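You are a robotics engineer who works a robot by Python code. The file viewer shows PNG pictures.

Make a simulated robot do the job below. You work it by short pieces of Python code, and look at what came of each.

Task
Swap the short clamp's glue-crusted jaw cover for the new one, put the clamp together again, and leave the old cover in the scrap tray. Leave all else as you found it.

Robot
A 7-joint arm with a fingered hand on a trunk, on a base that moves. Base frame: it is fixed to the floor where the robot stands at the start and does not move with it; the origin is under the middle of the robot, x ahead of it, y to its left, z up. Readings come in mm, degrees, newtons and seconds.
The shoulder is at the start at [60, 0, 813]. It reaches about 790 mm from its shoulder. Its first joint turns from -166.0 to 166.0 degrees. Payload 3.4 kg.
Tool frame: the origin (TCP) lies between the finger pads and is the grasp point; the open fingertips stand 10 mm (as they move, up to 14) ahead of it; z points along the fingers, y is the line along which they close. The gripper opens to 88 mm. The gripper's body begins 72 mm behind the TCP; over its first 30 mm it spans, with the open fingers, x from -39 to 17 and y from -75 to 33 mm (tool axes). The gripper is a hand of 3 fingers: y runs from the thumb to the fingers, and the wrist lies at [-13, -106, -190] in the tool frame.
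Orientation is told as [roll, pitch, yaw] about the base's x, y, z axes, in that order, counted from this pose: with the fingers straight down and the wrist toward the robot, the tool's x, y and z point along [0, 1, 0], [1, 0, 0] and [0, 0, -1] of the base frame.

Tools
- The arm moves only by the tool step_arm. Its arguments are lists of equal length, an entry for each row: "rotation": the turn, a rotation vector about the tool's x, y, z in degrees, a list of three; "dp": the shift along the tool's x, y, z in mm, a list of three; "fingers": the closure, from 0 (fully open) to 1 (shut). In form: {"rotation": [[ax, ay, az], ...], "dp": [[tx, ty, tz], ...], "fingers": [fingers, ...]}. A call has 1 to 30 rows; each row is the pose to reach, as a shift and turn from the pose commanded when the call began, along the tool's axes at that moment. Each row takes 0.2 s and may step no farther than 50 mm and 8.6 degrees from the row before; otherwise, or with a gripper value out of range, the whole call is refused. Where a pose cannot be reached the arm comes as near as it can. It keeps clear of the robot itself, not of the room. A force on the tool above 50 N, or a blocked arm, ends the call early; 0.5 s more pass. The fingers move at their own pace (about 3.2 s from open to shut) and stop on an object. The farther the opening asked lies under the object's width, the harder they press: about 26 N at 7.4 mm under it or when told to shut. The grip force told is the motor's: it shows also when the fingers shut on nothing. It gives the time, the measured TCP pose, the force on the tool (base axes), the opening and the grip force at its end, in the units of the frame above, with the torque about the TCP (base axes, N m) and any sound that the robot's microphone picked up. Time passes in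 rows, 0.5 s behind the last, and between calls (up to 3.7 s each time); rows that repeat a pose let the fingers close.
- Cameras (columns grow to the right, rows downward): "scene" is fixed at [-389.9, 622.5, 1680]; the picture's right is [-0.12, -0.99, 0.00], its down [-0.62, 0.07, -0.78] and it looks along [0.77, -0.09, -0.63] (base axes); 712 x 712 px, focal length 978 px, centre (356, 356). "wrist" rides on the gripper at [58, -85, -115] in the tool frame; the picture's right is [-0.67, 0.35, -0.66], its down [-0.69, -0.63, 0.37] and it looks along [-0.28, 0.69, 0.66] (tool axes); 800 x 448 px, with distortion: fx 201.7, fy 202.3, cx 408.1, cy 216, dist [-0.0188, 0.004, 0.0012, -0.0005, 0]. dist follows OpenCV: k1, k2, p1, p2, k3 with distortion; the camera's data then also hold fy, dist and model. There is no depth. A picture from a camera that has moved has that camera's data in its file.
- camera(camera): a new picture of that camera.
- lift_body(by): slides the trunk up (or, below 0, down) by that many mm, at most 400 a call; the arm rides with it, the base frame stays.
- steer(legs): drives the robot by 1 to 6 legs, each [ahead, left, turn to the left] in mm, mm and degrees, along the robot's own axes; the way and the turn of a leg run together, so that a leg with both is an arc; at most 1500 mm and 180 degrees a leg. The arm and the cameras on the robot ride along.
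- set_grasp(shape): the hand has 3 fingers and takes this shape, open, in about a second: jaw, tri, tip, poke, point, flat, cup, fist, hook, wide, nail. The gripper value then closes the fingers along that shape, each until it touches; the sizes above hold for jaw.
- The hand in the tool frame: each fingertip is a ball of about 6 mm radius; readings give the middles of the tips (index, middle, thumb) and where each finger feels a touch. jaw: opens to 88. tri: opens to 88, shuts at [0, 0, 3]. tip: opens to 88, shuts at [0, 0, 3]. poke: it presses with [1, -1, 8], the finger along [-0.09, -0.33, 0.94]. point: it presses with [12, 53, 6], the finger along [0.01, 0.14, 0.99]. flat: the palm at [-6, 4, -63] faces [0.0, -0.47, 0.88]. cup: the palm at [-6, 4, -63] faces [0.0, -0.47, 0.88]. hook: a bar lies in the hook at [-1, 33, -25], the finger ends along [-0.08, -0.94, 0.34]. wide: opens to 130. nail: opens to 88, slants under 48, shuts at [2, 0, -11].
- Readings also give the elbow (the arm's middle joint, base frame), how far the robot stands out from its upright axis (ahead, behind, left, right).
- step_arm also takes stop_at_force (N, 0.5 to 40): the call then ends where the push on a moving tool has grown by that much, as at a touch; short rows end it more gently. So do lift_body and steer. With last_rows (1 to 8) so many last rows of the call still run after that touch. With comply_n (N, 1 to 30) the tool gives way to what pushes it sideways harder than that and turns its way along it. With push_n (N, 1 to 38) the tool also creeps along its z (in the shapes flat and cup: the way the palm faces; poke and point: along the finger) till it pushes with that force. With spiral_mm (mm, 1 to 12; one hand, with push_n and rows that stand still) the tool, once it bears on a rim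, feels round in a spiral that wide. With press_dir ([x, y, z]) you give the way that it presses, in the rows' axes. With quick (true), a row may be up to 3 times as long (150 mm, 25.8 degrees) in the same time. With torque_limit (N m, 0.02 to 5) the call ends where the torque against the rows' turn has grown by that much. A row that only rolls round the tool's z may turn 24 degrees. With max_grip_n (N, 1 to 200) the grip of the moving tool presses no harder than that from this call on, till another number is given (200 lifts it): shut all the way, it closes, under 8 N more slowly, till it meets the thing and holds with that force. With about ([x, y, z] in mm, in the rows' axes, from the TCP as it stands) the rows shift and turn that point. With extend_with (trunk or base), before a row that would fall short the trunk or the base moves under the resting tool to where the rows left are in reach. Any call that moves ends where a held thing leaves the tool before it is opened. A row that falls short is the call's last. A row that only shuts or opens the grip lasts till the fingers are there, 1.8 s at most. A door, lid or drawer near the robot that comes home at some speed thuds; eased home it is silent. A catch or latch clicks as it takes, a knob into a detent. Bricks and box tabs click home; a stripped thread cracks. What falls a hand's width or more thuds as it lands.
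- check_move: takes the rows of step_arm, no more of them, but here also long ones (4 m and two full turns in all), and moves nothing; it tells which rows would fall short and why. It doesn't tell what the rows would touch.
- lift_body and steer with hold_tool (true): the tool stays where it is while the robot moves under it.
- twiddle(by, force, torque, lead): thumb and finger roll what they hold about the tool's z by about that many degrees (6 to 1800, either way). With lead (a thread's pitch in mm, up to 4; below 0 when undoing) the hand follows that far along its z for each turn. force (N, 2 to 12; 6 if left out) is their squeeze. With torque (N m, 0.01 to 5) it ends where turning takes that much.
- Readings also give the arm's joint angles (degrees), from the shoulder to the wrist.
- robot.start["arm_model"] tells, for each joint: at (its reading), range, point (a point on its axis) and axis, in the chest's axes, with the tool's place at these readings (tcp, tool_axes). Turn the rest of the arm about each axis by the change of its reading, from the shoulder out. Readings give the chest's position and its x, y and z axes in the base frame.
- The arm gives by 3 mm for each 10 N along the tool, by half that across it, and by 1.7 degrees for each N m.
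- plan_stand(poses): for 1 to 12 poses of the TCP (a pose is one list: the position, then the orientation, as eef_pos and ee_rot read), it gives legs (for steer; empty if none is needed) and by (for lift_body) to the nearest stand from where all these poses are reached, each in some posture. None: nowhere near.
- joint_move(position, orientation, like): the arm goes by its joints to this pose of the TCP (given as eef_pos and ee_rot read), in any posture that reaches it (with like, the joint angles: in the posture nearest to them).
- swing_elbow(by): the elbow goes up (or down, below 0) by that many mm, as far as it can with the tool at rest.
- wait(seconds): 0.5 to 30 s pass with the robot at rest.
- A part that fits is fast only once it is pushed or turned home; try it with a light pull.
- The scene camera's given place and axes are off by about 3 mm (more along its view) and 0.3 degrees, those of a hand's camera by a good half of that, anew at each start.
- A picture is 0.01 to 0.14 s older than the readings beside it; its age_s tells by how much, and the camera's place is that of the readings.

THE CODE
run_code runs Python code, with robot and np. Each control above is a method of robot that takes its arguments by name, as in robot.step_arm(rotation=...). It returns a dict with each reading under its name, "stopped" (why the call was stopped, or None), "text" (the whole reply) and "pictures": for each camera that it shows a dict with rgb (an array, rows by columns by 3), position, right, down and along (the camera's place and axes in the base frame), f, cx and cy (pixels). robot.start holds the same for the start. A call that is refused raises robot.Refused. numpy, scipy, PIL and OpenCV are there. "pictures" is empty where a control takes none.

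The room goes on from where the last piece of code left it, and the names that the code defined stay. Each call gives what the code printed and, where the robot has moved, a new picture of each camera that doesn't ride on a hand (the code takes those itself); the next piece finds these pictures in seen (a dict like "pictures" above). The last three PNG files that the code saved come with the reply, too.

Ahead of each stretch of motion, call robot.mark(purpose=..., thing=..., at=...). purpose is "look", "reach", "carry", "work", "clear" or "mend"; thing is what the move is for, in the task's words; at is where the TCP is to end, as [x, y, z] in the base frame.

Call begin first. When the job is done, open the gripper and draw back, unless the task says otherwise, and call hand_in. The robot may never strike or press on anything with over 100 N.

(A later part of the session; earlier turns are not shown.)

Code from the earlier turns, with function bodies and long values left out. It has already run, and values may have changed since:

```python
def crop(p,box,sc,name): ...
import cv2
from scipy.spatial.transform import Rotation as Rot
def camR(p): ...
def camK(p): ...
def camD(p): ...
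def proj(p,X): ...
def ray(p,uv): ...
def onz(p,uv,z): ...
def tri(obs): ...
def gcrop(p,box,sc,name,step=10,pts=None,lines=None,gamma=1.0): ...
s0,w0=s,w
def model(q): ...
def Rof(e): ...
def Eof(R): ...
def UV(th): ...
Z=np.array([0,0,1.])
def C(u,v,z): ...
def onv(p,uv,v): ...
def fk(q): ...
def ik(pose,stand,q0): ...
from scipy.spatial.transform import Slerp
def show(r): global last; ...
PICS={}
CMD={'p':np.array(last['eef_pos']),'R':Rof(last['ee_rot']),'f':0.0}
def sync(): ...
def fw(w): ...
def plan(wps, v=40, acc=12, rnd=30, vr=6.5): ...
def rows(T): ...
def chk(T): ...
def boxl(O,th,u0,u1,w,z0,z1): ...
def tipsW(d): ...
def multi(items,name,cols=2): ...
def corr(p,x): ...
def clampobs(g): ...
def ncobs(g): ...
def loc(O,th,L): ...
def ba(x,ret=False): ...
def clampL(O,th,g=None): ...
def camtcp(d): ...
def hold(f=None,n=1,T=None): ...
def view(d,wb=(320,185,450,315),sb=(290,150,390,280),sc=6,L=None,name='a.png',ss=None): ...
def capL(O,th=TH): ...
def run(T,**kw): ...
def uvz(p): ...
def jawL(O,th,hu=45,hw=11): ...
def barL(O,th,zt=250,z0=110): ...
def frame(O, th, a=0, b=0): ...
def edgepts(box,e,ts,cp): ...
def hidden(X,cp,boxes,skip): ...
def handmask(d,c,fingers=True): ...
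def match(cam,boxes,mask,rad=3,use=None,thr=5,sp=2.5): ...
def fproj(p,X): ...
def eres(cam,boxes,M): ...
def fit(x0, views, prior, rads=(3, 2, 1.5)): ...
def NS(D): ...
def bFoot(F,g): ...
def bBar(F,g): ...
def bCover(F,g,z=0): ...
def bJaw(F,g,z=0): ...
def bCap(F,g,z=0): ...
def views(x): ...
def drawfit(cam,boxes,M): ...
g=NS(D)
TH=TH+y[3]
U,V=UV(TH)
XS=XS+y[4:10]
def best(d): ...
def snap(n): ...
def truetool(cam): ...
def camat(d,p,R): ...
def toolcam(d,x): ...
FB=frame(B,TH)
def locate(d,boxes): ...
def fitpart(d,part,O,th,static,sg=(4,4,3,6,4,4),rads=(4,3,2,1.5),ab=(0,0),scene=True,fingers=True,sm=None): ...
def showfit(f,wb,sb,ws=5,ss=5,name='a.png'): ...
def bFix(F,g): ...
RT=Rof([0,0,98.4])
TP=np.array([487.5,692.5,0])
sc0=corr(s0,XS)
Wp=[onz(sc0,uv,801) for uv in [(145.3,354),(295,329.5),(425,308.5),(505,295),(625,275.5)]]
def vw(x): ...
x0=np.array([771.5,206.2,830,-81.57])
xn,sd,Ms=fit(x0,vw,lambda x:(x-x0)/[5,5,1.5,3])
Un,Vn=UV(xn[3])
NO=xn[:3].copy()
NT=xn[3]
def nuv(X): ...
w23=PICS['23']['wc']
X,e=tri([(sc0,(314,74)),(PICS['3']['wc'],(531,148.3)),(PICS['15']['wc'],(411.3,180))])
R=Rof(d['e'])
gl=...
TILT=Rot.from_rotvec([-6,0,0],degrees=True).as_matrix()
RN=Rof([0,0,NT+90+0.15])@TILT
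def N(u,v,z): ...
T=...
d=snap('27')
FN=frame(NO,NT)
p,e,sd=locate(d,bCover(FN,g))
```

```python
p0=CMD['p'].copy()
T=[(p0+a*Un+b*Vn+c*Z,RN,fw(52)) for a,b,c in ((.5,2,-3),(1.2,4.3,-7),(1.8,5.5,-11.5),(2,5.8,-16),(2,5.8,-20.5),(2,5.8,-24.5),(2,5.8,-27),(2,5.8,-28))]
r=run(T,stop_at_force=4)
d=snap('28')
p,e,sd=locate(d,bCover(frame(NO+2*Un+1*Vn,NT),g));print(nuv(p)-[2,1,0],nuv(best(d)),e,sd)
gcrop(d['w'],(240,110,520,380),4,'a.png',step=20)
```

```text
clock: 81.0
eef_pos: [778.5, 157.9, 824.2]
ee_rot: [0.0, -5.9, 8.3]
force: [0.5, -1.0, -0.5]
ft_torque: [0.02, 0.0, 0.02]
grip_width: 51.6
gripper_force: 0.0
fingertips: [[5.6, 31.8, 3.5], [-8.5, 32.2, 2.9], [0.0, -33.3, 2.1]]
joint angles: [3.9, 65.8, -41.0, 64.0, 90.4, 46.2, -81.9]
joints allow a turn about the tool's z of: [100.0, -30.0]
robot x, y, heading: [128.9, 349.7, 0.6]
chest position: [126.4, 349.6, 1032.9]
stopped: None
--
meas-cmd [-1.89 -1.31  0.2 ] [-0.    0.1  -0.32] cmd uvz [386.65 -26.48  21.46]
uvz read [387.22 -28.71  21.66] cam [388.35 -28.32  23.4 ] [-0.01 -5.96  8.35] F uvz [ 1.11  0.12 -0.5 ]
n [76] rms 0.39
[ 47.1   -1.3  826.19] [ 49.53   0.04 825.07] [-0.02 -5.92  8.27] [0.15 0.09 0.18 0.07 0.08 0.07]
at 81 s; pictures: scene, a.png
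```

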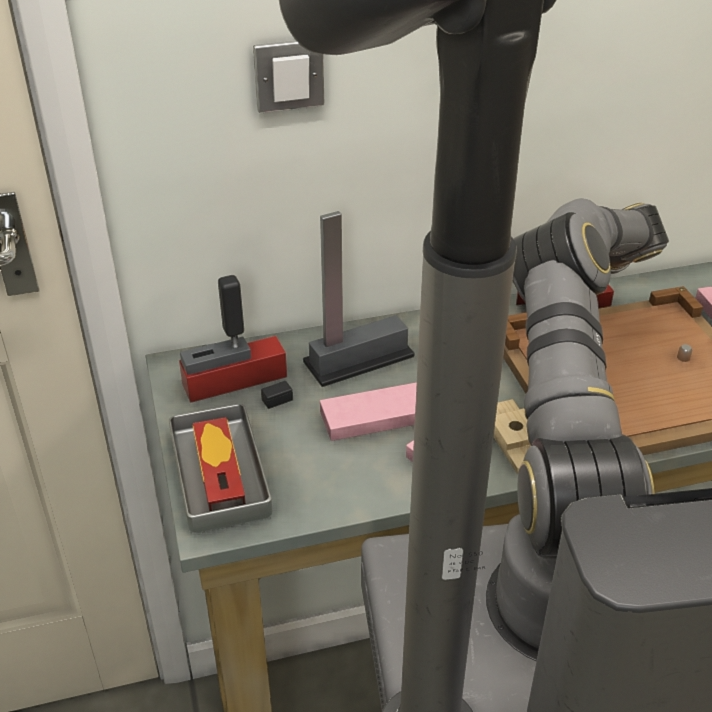

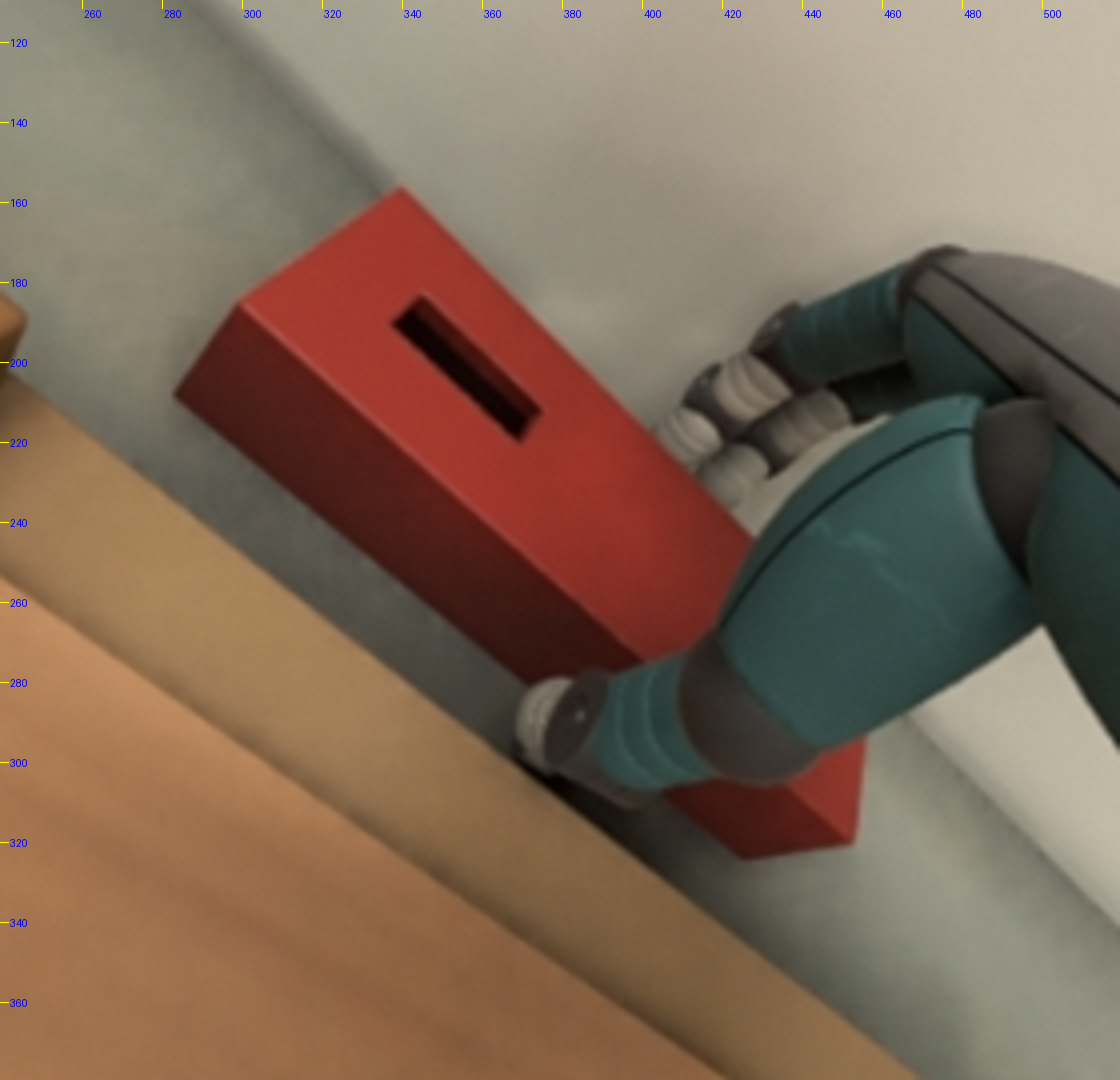

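```python
p0=CMD['p'].copy()
T=[(p0-1*Z+.3*Vn,RN,fw(48)),(p0-2.2*Z+.6*Vn,RN,fw(48))]
T+=hold(1.0,3,T)
run(T,max_grip_n=13)
d=snap('29')
robot.mark(purpose='carry',thing="new jaw cover",at=C(47,0,41).tolist())
p0=CMD['p'].copy()
T=plan([(p0+35*Z-3*Vn,RN,1.0),(p0+75*Z-30*Vn,RN,1.0)],v=22,acc=6)
run(T)
d=snap('30')
f=fitpart(d,bCover,best(d)-47*Un+7*Z,NT,[],scene=False,rads=(6,4,2,1.5))
showfit(f,(250,120,490,360),4.5)
```

```text
clock: 82.7
eef_pos: [781.7, 158.1, 823.2]
ee_rot: [0.1, -5.7, 8.4]
force: [-0.9, -0.6, -0.4]
mean force: [0.3, 0.11, 0.24]
ft_torque: [-0.03, 0.01, -0.03]
grip_width: 38.2
gripper_force: 13.2
fingertips: [[4.4, 25.9, 3.2], [-9.0, 26.1, 3.3], [0.0, -25.3, 2.2]]
touch: [[5.2, 21.8, 2.9], [-9.5, 22.5, 3.8], [-0.1, -21.8, 2.7]]
joint angles: [4.1, 66.5, -40.9, 63.0, 90.3, 46.1, -81.4]
joints allow a turn about the tool's z of: [100.0, -30.0]
robot x, y, heading: [128.9, 349.7, 0.6]
chest position: [126.4, 349.6, 1032.9]
stopped: None
--
meas-cmd [ 0.72 -1.2   1.4 ] [ 0.1   0.3  -0.22] cmd uvz [386.77 -25.89  19.26]
uvz read [388.15 -25.64  20.66] cam [387.43 -26.21  19.79] [ 0.1  -5.78  8.36] F uvz [0.   0.32 0.24]
clock: 84.8
eef_pos: [749.4, 152.2, 897.4]
ee_rot: [0.2, -5.8, 8.3]
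force: [0.0, -0.2, -0.3]
ft_torque: [-0.01, 0.0, -0.02]
grip_width: 37.9
gripper_force: 12.8
fingertips: [[4.4, 25.9, 3.2], [-9.0, 26.1, 3.3], [0.0, -25.3, 2.2]]
touch: [[5.3, 22.3, 3.4], [-8.9, 21.4, 3.1], [-0.1, -21.7, 3.3]]
joint angles: [-0.2, 54.0, -46.5, 74.1, 85.8, 51.4, -81.0]
joints allow a turn about the tool's z of: [110.0, -40.0]
robot x, y, heading: [128.9, 349.7, 0.6]
chest position: [126.4, 349.6, 1033.1]
stopped: None
--
meas-cmd [-1.91 -2.68  0.6 ] [ 0.2   0.2  -0.32] cmd uvz [380.62 -55.26  94.26]
uvz read [382.48 -57.98  94.86] cam [381.42 -58.    94.4 ] [ 0.02 -5.86  8.28] F uvz [ 0.19 -0.07 -0.3 ]
n [79] rms 0.12
part uvz [335.72 -48.44 102.11] dyaw,roll(U),pitch(V) [-11.03   0.24   0.73] sd [0.7  0.76 0.73 0.24 0.97 0.35]
tool uvz [381.96 -57.99  94.61] [ 0.11 -5.83  8.29] part in tool [47.22  0.48 -7.4 ]
at 85 s; pictures: scene, a.png
```

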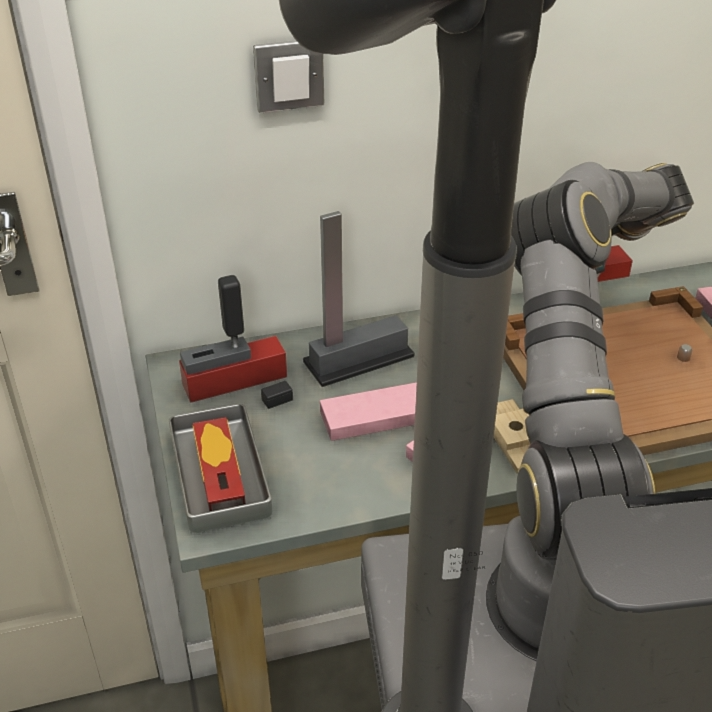

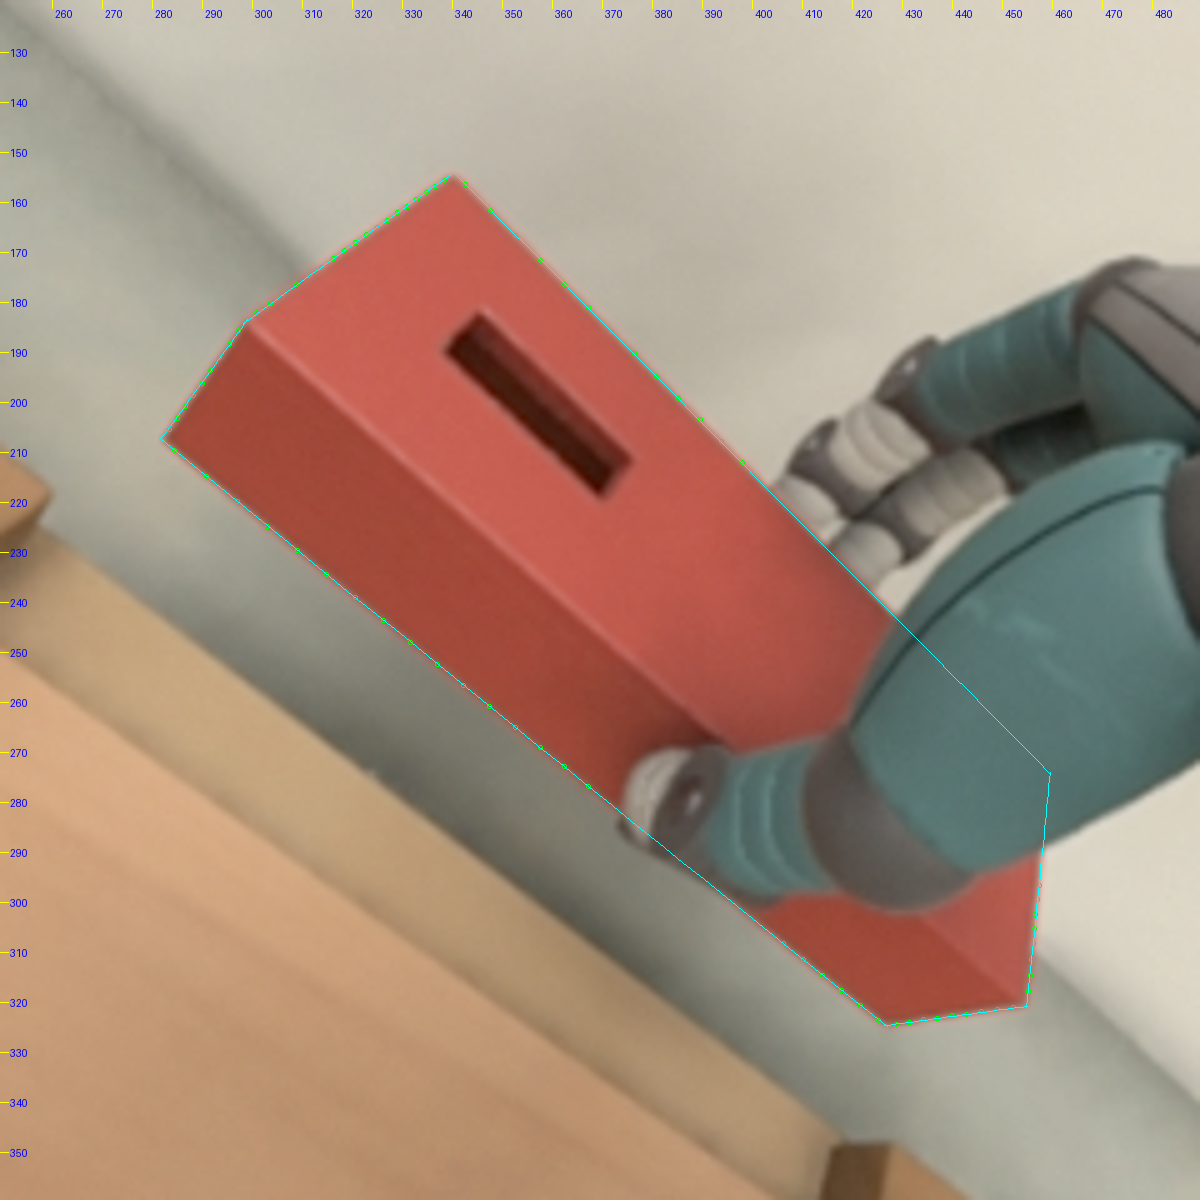

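```python
def onpart(f,uv,z=0,i=0):
    cam=f['v'][i][0];O,R=f['F'];c=R.T@(cam['position']-O);dd=R.T@ray(cam,uv);return c+dd*(z-c[2])/dd[2]
print([onpart(f,uv) for uv in ((345.7,181.7),(338.3,189.5),(370.5,219.7),(376.5,211.5))])
print('jaw slot',[onpart(PICS['15']['fit'],uv,g.zg-g.zc1) for uv in ((305.3,229.3),(298.7,236.8),(322,256.3),(328.4,248.7))])
def want(f,O,rot=1.0):
    # commanded tool pose that brings the part's frame to O, upright and aligned
    O0,R0p=f['F'];dR=Rot.from_rotvec(rot*Rot.from_matrix(FB[1]@R0p.T).as_rotvec()).as_matrix()
    return CMD['p']+(O+dR@(f['p']-O0))-f['p'],dR@CMD['R']
pw,Rw=want(f,C(0,0,260));print(uvz(pw),Eof(Rw))
T=plan([(pw+110*U-15*V+36*Z,Rw,1.0),(pw+38*Z,Rw,1.0),(pw,Rw,1.0)],v=38,acc=7,rnd=[50,16])
assert 'every row is in reach' in robot.check_move(**rows(T))['text']
run(T)
d=snap('31')
def bFix(F,g):return [(F,(-29.7,-18,6),(106,18,44),1.5)]
ST1=bFoot(FB,g)+bBar(FB,g)+bFix(FB,g)
f=fitpart(d,bCover,C(0,0,260),TH,ST1)
showfit(f,(230,140,470,380),(285,150,425,395),4,3.9)
```

```text
[array([-14.29,   4.92,   0.  ]), array([-13.97,  -4.59,   0.  ]), array([13.44, -4.66,  0.  ]), array([13.77,  4.83,  0.  ])]
jaw slot [array([-14.64,   4.78,  63.03]), array([-13.84,  -4.7 ,  63.03]), array([13.89, -5.12, 63.03]), array([13.82,  4.67, 63.03])]
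[ 45.97   2.18 252.75] [-0.73 -5.77 19.72]
clock: 89.3
eef_pos: [687.6, 486.8, 1054.1]
ee_rot: [-0.7, -5.9, 19.4]
force: [-0.8, -1.4, -1.1]
ft_torque: [0.0, 0.02, 0.02]
grip_width: 37.9
gripper_force: 12.7
fingertips: [[4.4, 25.9, 3.2], [-9.0, 26.1, 3.3], [0.9, -25.4, 1.9]]
touch: [[5.3, 21.5, 3.2], [-8.8, 22.2, 3.4], [0.9, -20.5, 2.8]]
joint angles: [-66.3, 24.5, -68.6, 93.2, 47.8, 40.5, -37.7]
joints allow a turn about the tool's z of: [110.0, -90.0]
robot x, y, heading: [128.9, 349.7, 0.6]
chest position: [126.2, 350.5, 1032.4]
stopped: None
--
meas-cmd [-1.53 -1.89 -1.19] [ 0.03 -0.13 -0.32] cmd uvz [ 45.97   2.18 252.75]
uvz read [ 47.21   0.09 251.56] cam [ 47.63   1.26 250.89] [-0.71 -5.95 19.3 ] F uvz [ 1.04 -1.24 -1.1 ]
n [264, 217] rms 0.41
part uvz [ -1.04   1.69 259.16] dyaw,roll(U),pitch(V) [-1.21  0.59  0.12] sd [0.19 0.41 0.34 0.22 0.63 0.25]
tool uvz [ 46.36   0.34 252.05] [-0.73 -5.88 19.42] part in tool [47.33  1.36 -7.6 ]
at 89 s; pictures: scene, a.png
```

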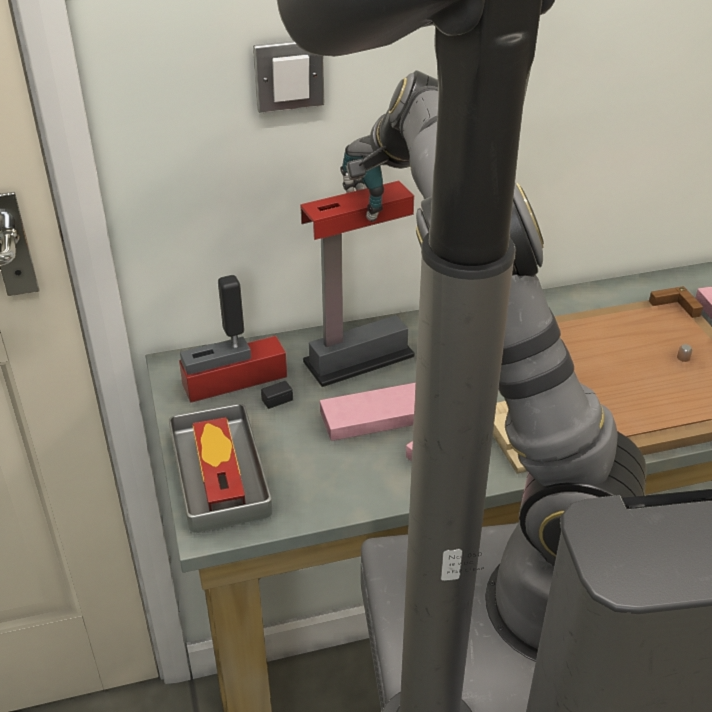

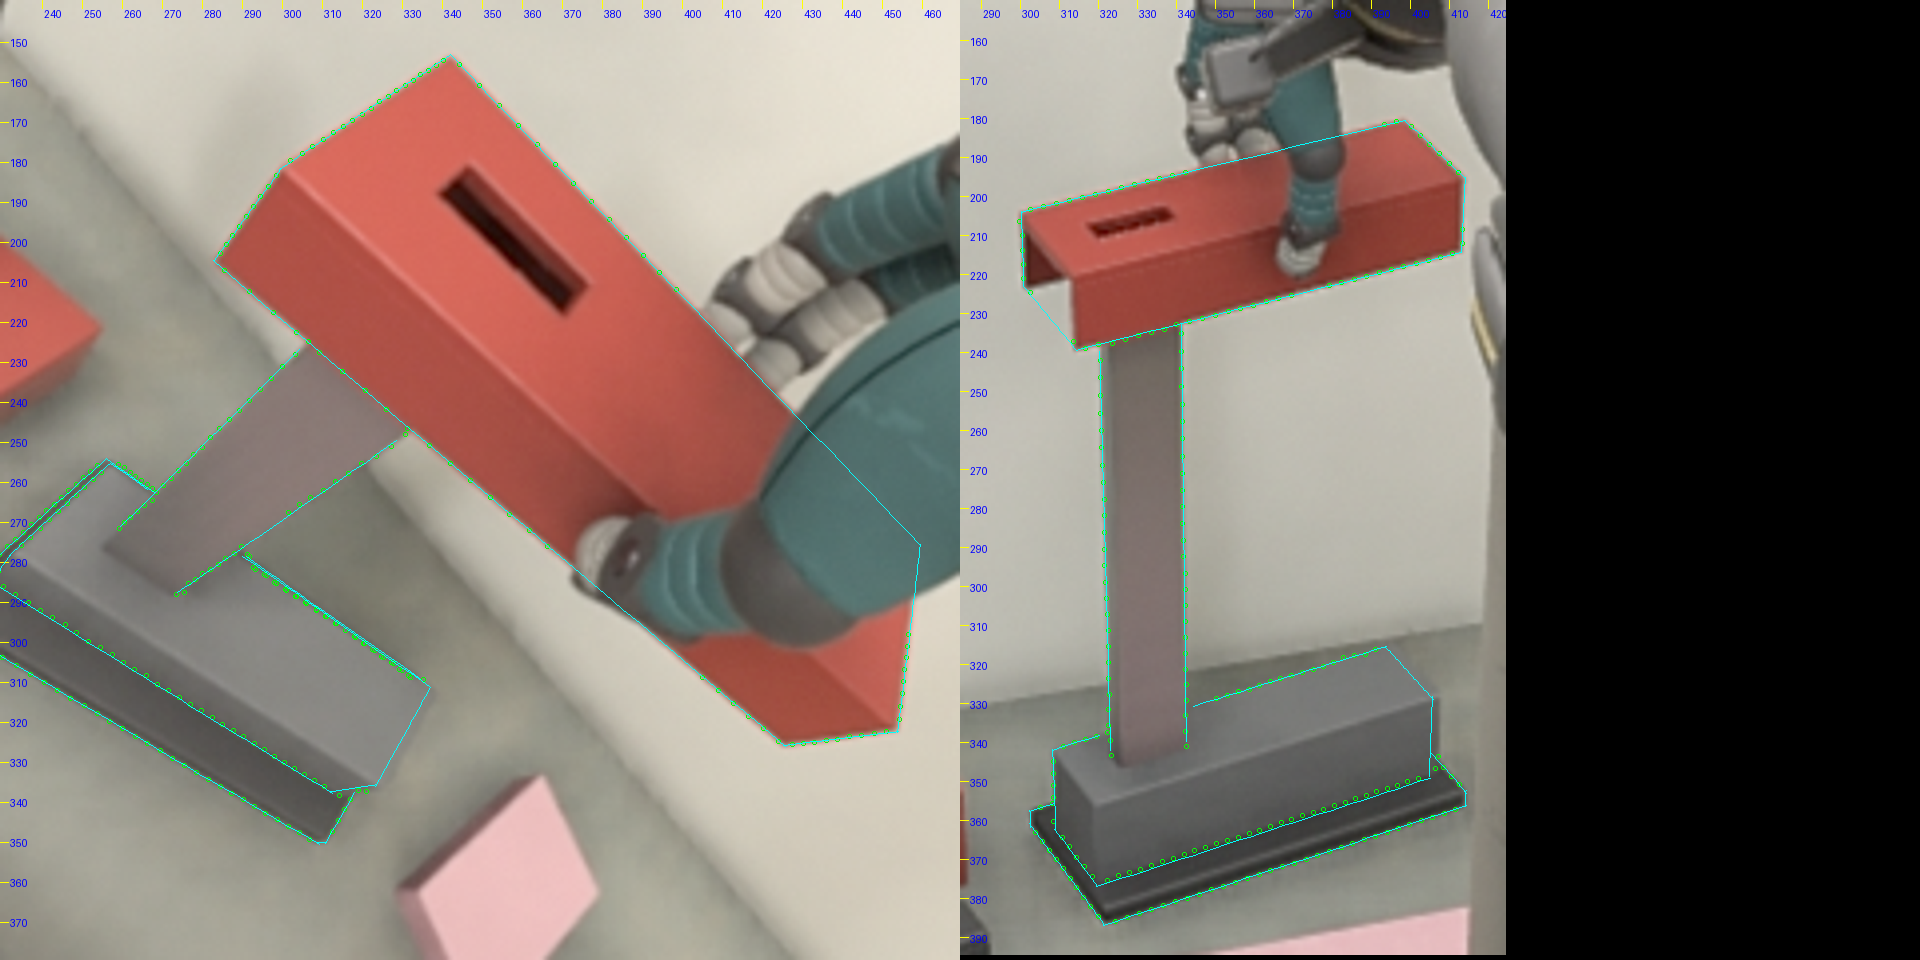

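```python
def bFix(F,g):return [(F,(-29.7,-18,7.5),(106.5,18,44),1.5)]
ST1=bFoot(FB,g)+bBar(FB,g)+bFix(FB,g)
def lerpT(pw,Rw,ts,f_=1.0):
    sl=Slerp([0,1],Rot.from_matrix([CMD['R'],Rw]));return [(CMD['p']+(pw-CMD['p'])*t,sl(t).as_matrix(),f_) for t in ts]
pw,Rw=want(f,C(0,-0.1,255.5))
run(lerpT(pw,Rw,(.4,.8,1)))
d=snap('32')
f=fitpart(d,bCover,C(0,0,255.5),TH,ST1)
multi([(d['w'],(300,160,400,260),8,dict(gamma=.5)),(d['s'],(295,190,365,260),10,dict(gamma=.6))],'a.png')
```

```text
clock: 90.3
eef_pos: [687.3, 484.6, 1050.5]
ee_rot: [-0.8, -5.1, 20.6]
force: [0.4, -0.2, 0.4]
ft_torque: [0.03, 0.02, 0.03]
grip_width: 37.9
gripper_force: 12.8
fingertips: [[4.4, 25.9, 3.2], [-9.0, 26.1, 3.3], [-0.6, -25.3, 2.4]]
touch: [[5.2, 22.4, 3.1], [-9.1, 22.0, 3.6], [0.1, -20.6, 2.5]]
joint angles: [-64.4, 24.7, -67.2, 92.6, 48.4, 41.8, -39.5]
joints allow a turn about the tool's z of: [110.0, -80.0]
robot x, y, heading: [128.9, 349.7, 0.6]
chest position: [126.2, 350.4, 1032.4]
stopped: None
--
meas-cmd [-1.39 -2.78 -1.24] [ 0.05  0.07 -0.34] cmd uvz [ 47.04   1.31 249.2 ]
uvz read [ 49.17  -0.95 247.96] cam [ 48.38   0.45 248.71] [-0.79 -5.13 20.75] F uvz [0.33 0.31 0.4 ]
n [258, 208] rms 0.33
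part uvz [  1.08  -0.75 255.92] dyaw,roll(U),pitch(V) [ 0.84 -0.17 -0.22] sd [0.2  0.41 0.34 0.21 0.65 0.25]
tool uvz [ 48.23  -0.55 249.13] [-0.84 -5.07 20.74] part in tool [47.05  0.77 -7.43]
at 90 s; pictures: scene, a.png
```

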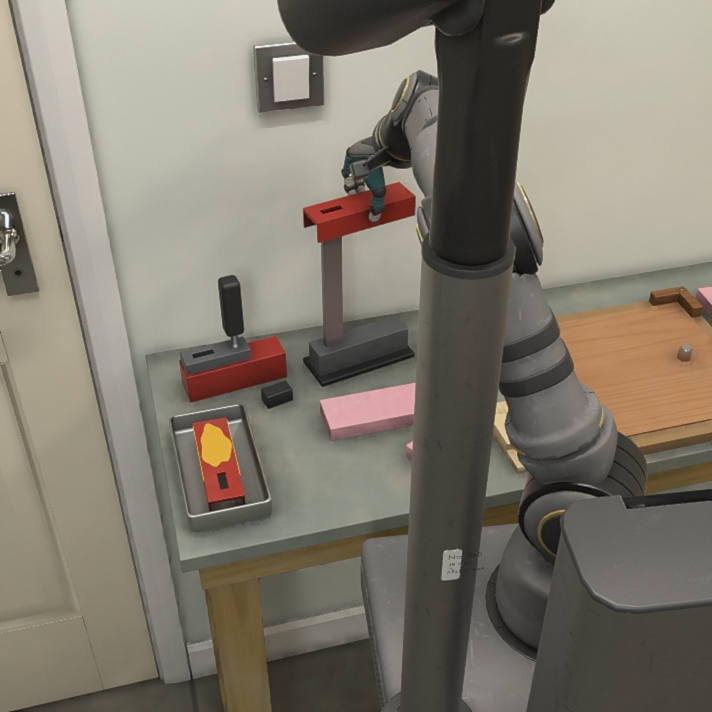

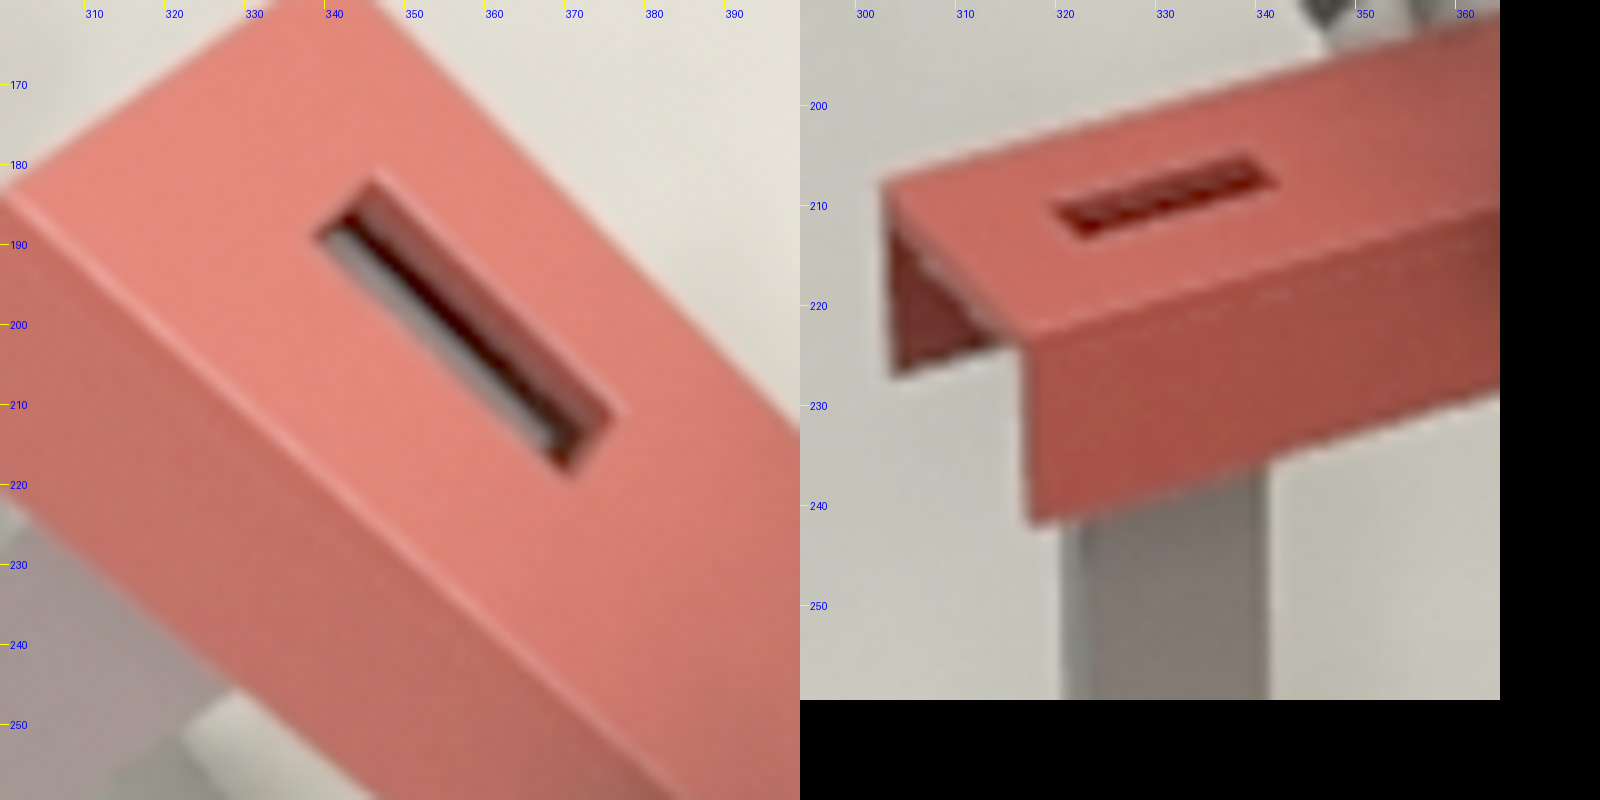

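```python
pw,Rw=want(f,C(0.3,-0.3,254.5),rot=.5)
T=lerpT(pw,Rw,(1,))
T+=[(pw-a*Z,Rw,1.0) for a in (1.3,2.6,3.9,5.2,6)]
run(T,stop_at_force=3)
d=snap('33')
f=fitpart(d,bCover,C(0,0,249),TH,ST1)
multi([(d['w'],(300,160,400,260),8,dict(gamma=.5)),(d['s'],(295,190,365,260),10,dict(gamma=.6))],'a.png')
```

```text
clock: 92.0
eef_pos: [687.4, 486.5, 1044.6]
ee_rot: [-0.6, -5.1, 20.7]
force: [-0.2, -0.5, -0.1]
ft_torque: [0.01, 0.0, 0.0]
grip_width: 37.9
gripper_force: 13.1
fingertips: [[4.4, 25.9, 3.2], [-9.0, 26.1, 3.3], [-0.6, -25.3, 2.4]]
touch: [[5.6, 22.2, 3.0], [-8.9, 22.0, 3.1], [0.9, -22.0, 2.4]]
joint angles: [-64.1, 24.9, -66.4, 93.4, 49.0, 40.8, -40.1]
joints allow a turn about the tool's z of: [110.0, -90.0]
robot x, y, heading: [128.9, 349.7, 0.6]
chest position: [126.2, 350.4, 1032.4]
stopped: None
--
meas-cmd [-1.12 -1.66  0.37] [0.14 0.16 0.19] cmd uvz [ 46.25   1.42 241.69]
uvz read [ 47.42  -0.2  242.06] cam [ 48.22  -0.11 241.83] [-0.68 -5.15 20.61] F uvz [ 0.4  -0.36 -0.1 ]
n [260, 209] rms 0.34
part uvz [  0.17  -0.27 250.22] dyaw,roll(U),pitch(V) [ 0.96 -0.2   0.7 ] sd [0.2  0.41 0.34 0.21 0.62 0.24]
tool uvz [ 47.1   -0.01 242.67] [-0.73 -5.1  20.72] part in tool [46.83  0.77 -8.12]
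at 92 s; pictures: scene, a.png
```

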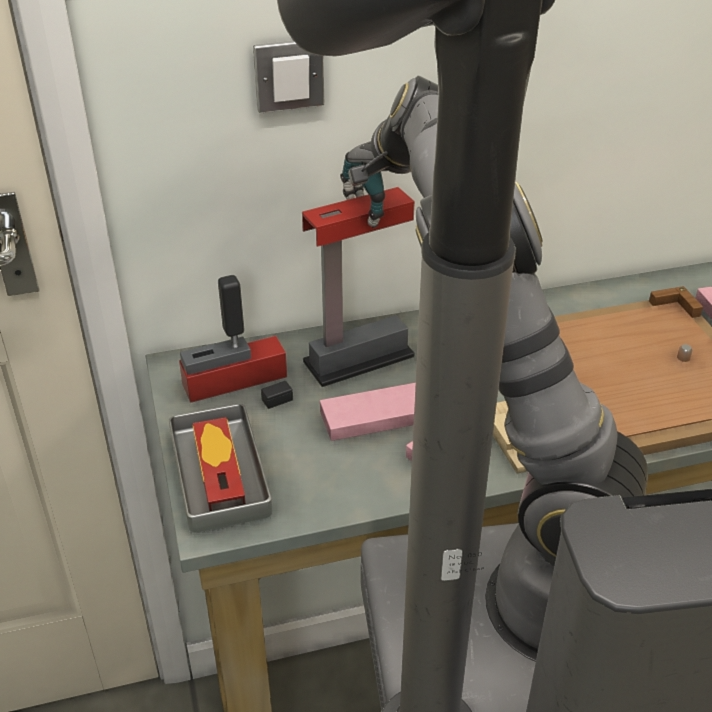

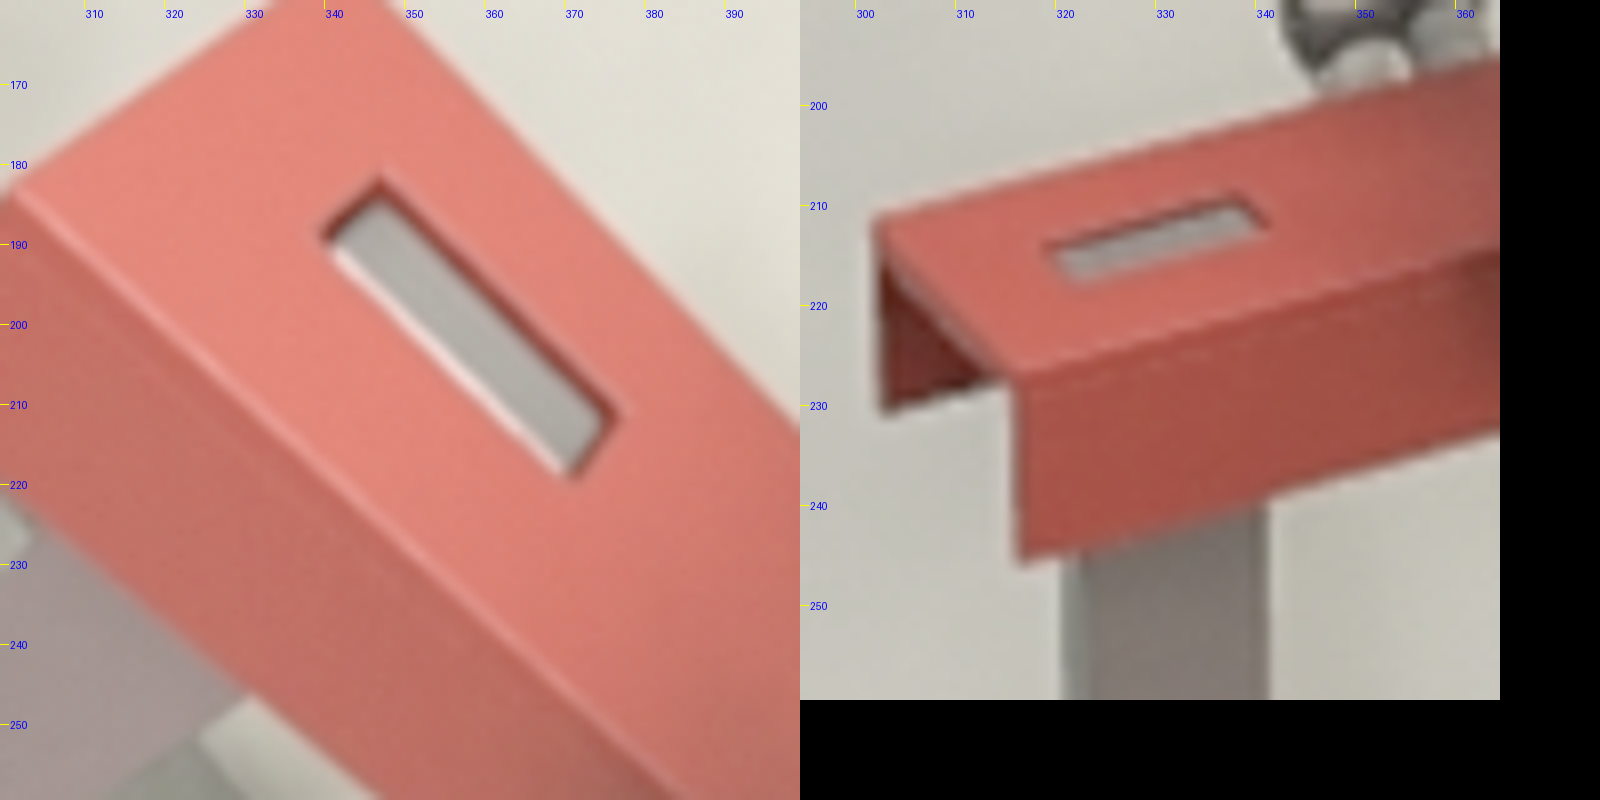

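```python
pw,Rw=want(f,C(0,-0.2,79),rot=.6)
T=plan([(pw,Rw,1.0)],v=12,acc=3)
assert 'every row is in reach' in robot.check_move(**rows(T))['text']
run(T)
d=snap('34')
f=fitpart(d,bCover,C(0,0,80),TH,ST1,rads=(6,4,2,1.5))
showfit(f,(250,140,470,360),(285,240,425,395),4,5.5)
```

```text
clock: 96.1
eef_pos: [689.6, 484.9, 873.4]
ee_rot: [-1.1, -5.5, 19.7]
force: [0.0, 0.4, -0.1]
ft_torque: [-0.02, -0.02, 0.02]
grip_width: 37.9
gripper_force: 13.1
fingertips: [[4.4, 25.9, 3.2], [-8.8, 26.5, 3.6], [-0.6, -25.3, 2.4]]
touch: [[4.5, 21.9, 3.0], [-9.7, 21.6, 3.3], [-0.8, -20.8, 3.2]]
joint angles: [-43.3, 33.7, -37.4, 106.6, 89.2, 19.2, -82.0]
joints allow a turn about the tool's z of: [10.0, -110.0]
robot x, y, heading: [128.9, 349.7, 0.6]
chest position: [126.3, 350.5, 1032.9]
stopped: None
--
meas-cmd [ 1.49 -3.23  0.05] [ 0.06 -0.12 -0.27] cmd uvz [46.14  1.04 70.81]
uvz read [49.69  1.31 70.86] cam [48.99 -0.07 70.84] [-1.05 -5.41 19.68] F uvz [-0.38  0.14 -0.1 ]
n [197, 191] rms 0.31
part uvz [ 0.37  0.47 78.15] dyaw,roll(U),pitch(V) [ 0.44 -0.31 -0.17] sd [0.13 0.38 0.41 0.24 0.82 0.3 ]
tool uvz [47.23  0.37 71.32] [-1.13 -5.42 19.72] part in tool [46.71  0.28 -7.76]
at 96 s; pictures: scene, a.png
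```

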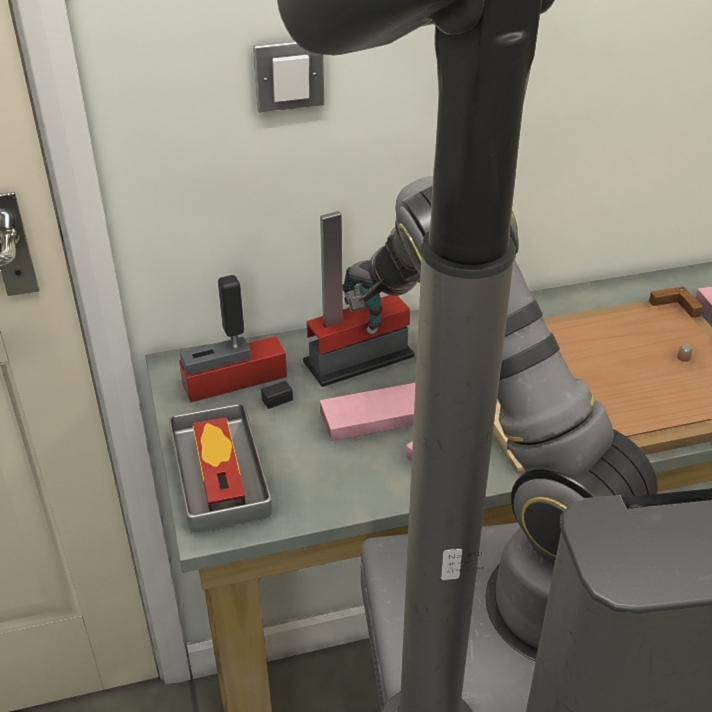

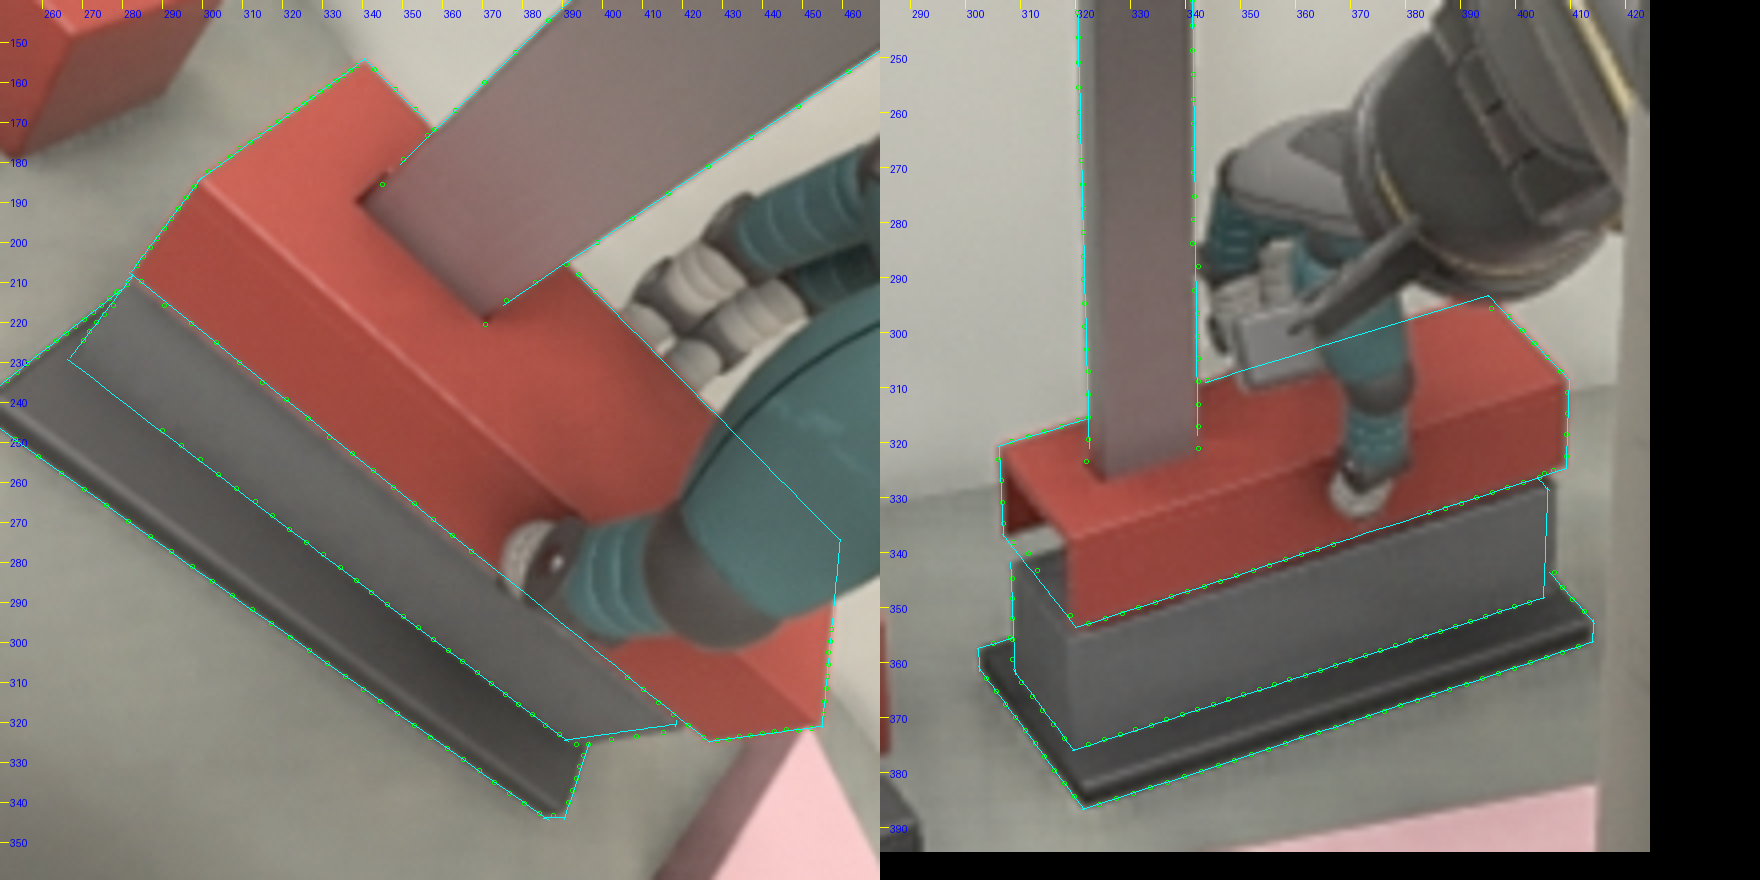

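```python
pw,Rw=want(f,C(0.3,-0.3,75),rot=.8)
T=lerpT(pw,Rw,(.6,1))
T+=[(pw-a*Z,Rw,1.0) for a in (1.5,3,5,8,12,16,20,23,25,26.5,28,29.5,31)]
run(T,stop_at_force=5)
d=snap('35')
f=fitpart(d,bCover,C(0,0,uvz(best(d))[2]+7.3),TH,ST1,rads=(6,4,2,1.5))
showfit(f,(250,140,470,360),(285,240,425,395),4,5.5)
```

```text
clock: 99.7
eef_pos: [687.0, 484.9, 844.3]
ee_rot: [-1.1, -5.5, 19.7]
force: [2.1, 1.7, 2.1]
ft_torque: [-0.01, 0.02, -0.01]
grip_width: 37.8
gripper_force: 13.0
fingertips: [[4.4, 25.9, 3.2], [-8.8, 26.5, 3.6], [-0.6, -25.3, 2.4]]
touch: [[5.5, 21.9, 2.8], [-9.4, 22.7, 3.1], [-0.4, -20.9, 2.1]]
joint angles: [-41.1, 37.6, -34.8, 107.1, 103.4, 19.2, -95.5]
joints allow a turn about the tool's z of: [140.0, -120.0]
robot x, y, heading: [128.9, 349.7, 0.6]
chest position: [126.2, 350.5, 1032.9]
stopped in row 15: the force on the tool changed by as much as was asked; the commanded pose now lies on the row's line, as far along as the tool got
stopped: stopped in row 15: the force on the tool changed by as much as was asked; the commanded pose now lies on the row's line, as far along as the tool got
--
meas-cmd [-0.12 -2.95  0.  ] [-0.08  0.13  0.09] cmd uvz [46.06  0.01 41.76]
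uvz read [48.79 -1.13 41.76] cam [48.26 -0.57 41.29] [-1.03 -5.63 19.7 ] F uvz [-0.87  2.56  2.1 ]
n [148, 188] rms 0.28
part uvz [ 1.08 -1.07 48.96] dyaw,roll(U),pitch(V) [ 0.33 -0.01  0.49] sd [0.17 0.4  0.45 0.24 0.9  0.32]
tool uvz [48.09 -1.17 41.31] [-1.07 -5.57 19.72] part in tool [46.86  0.37 -8.53]
at 100 s; pictures: scene, a.png
```

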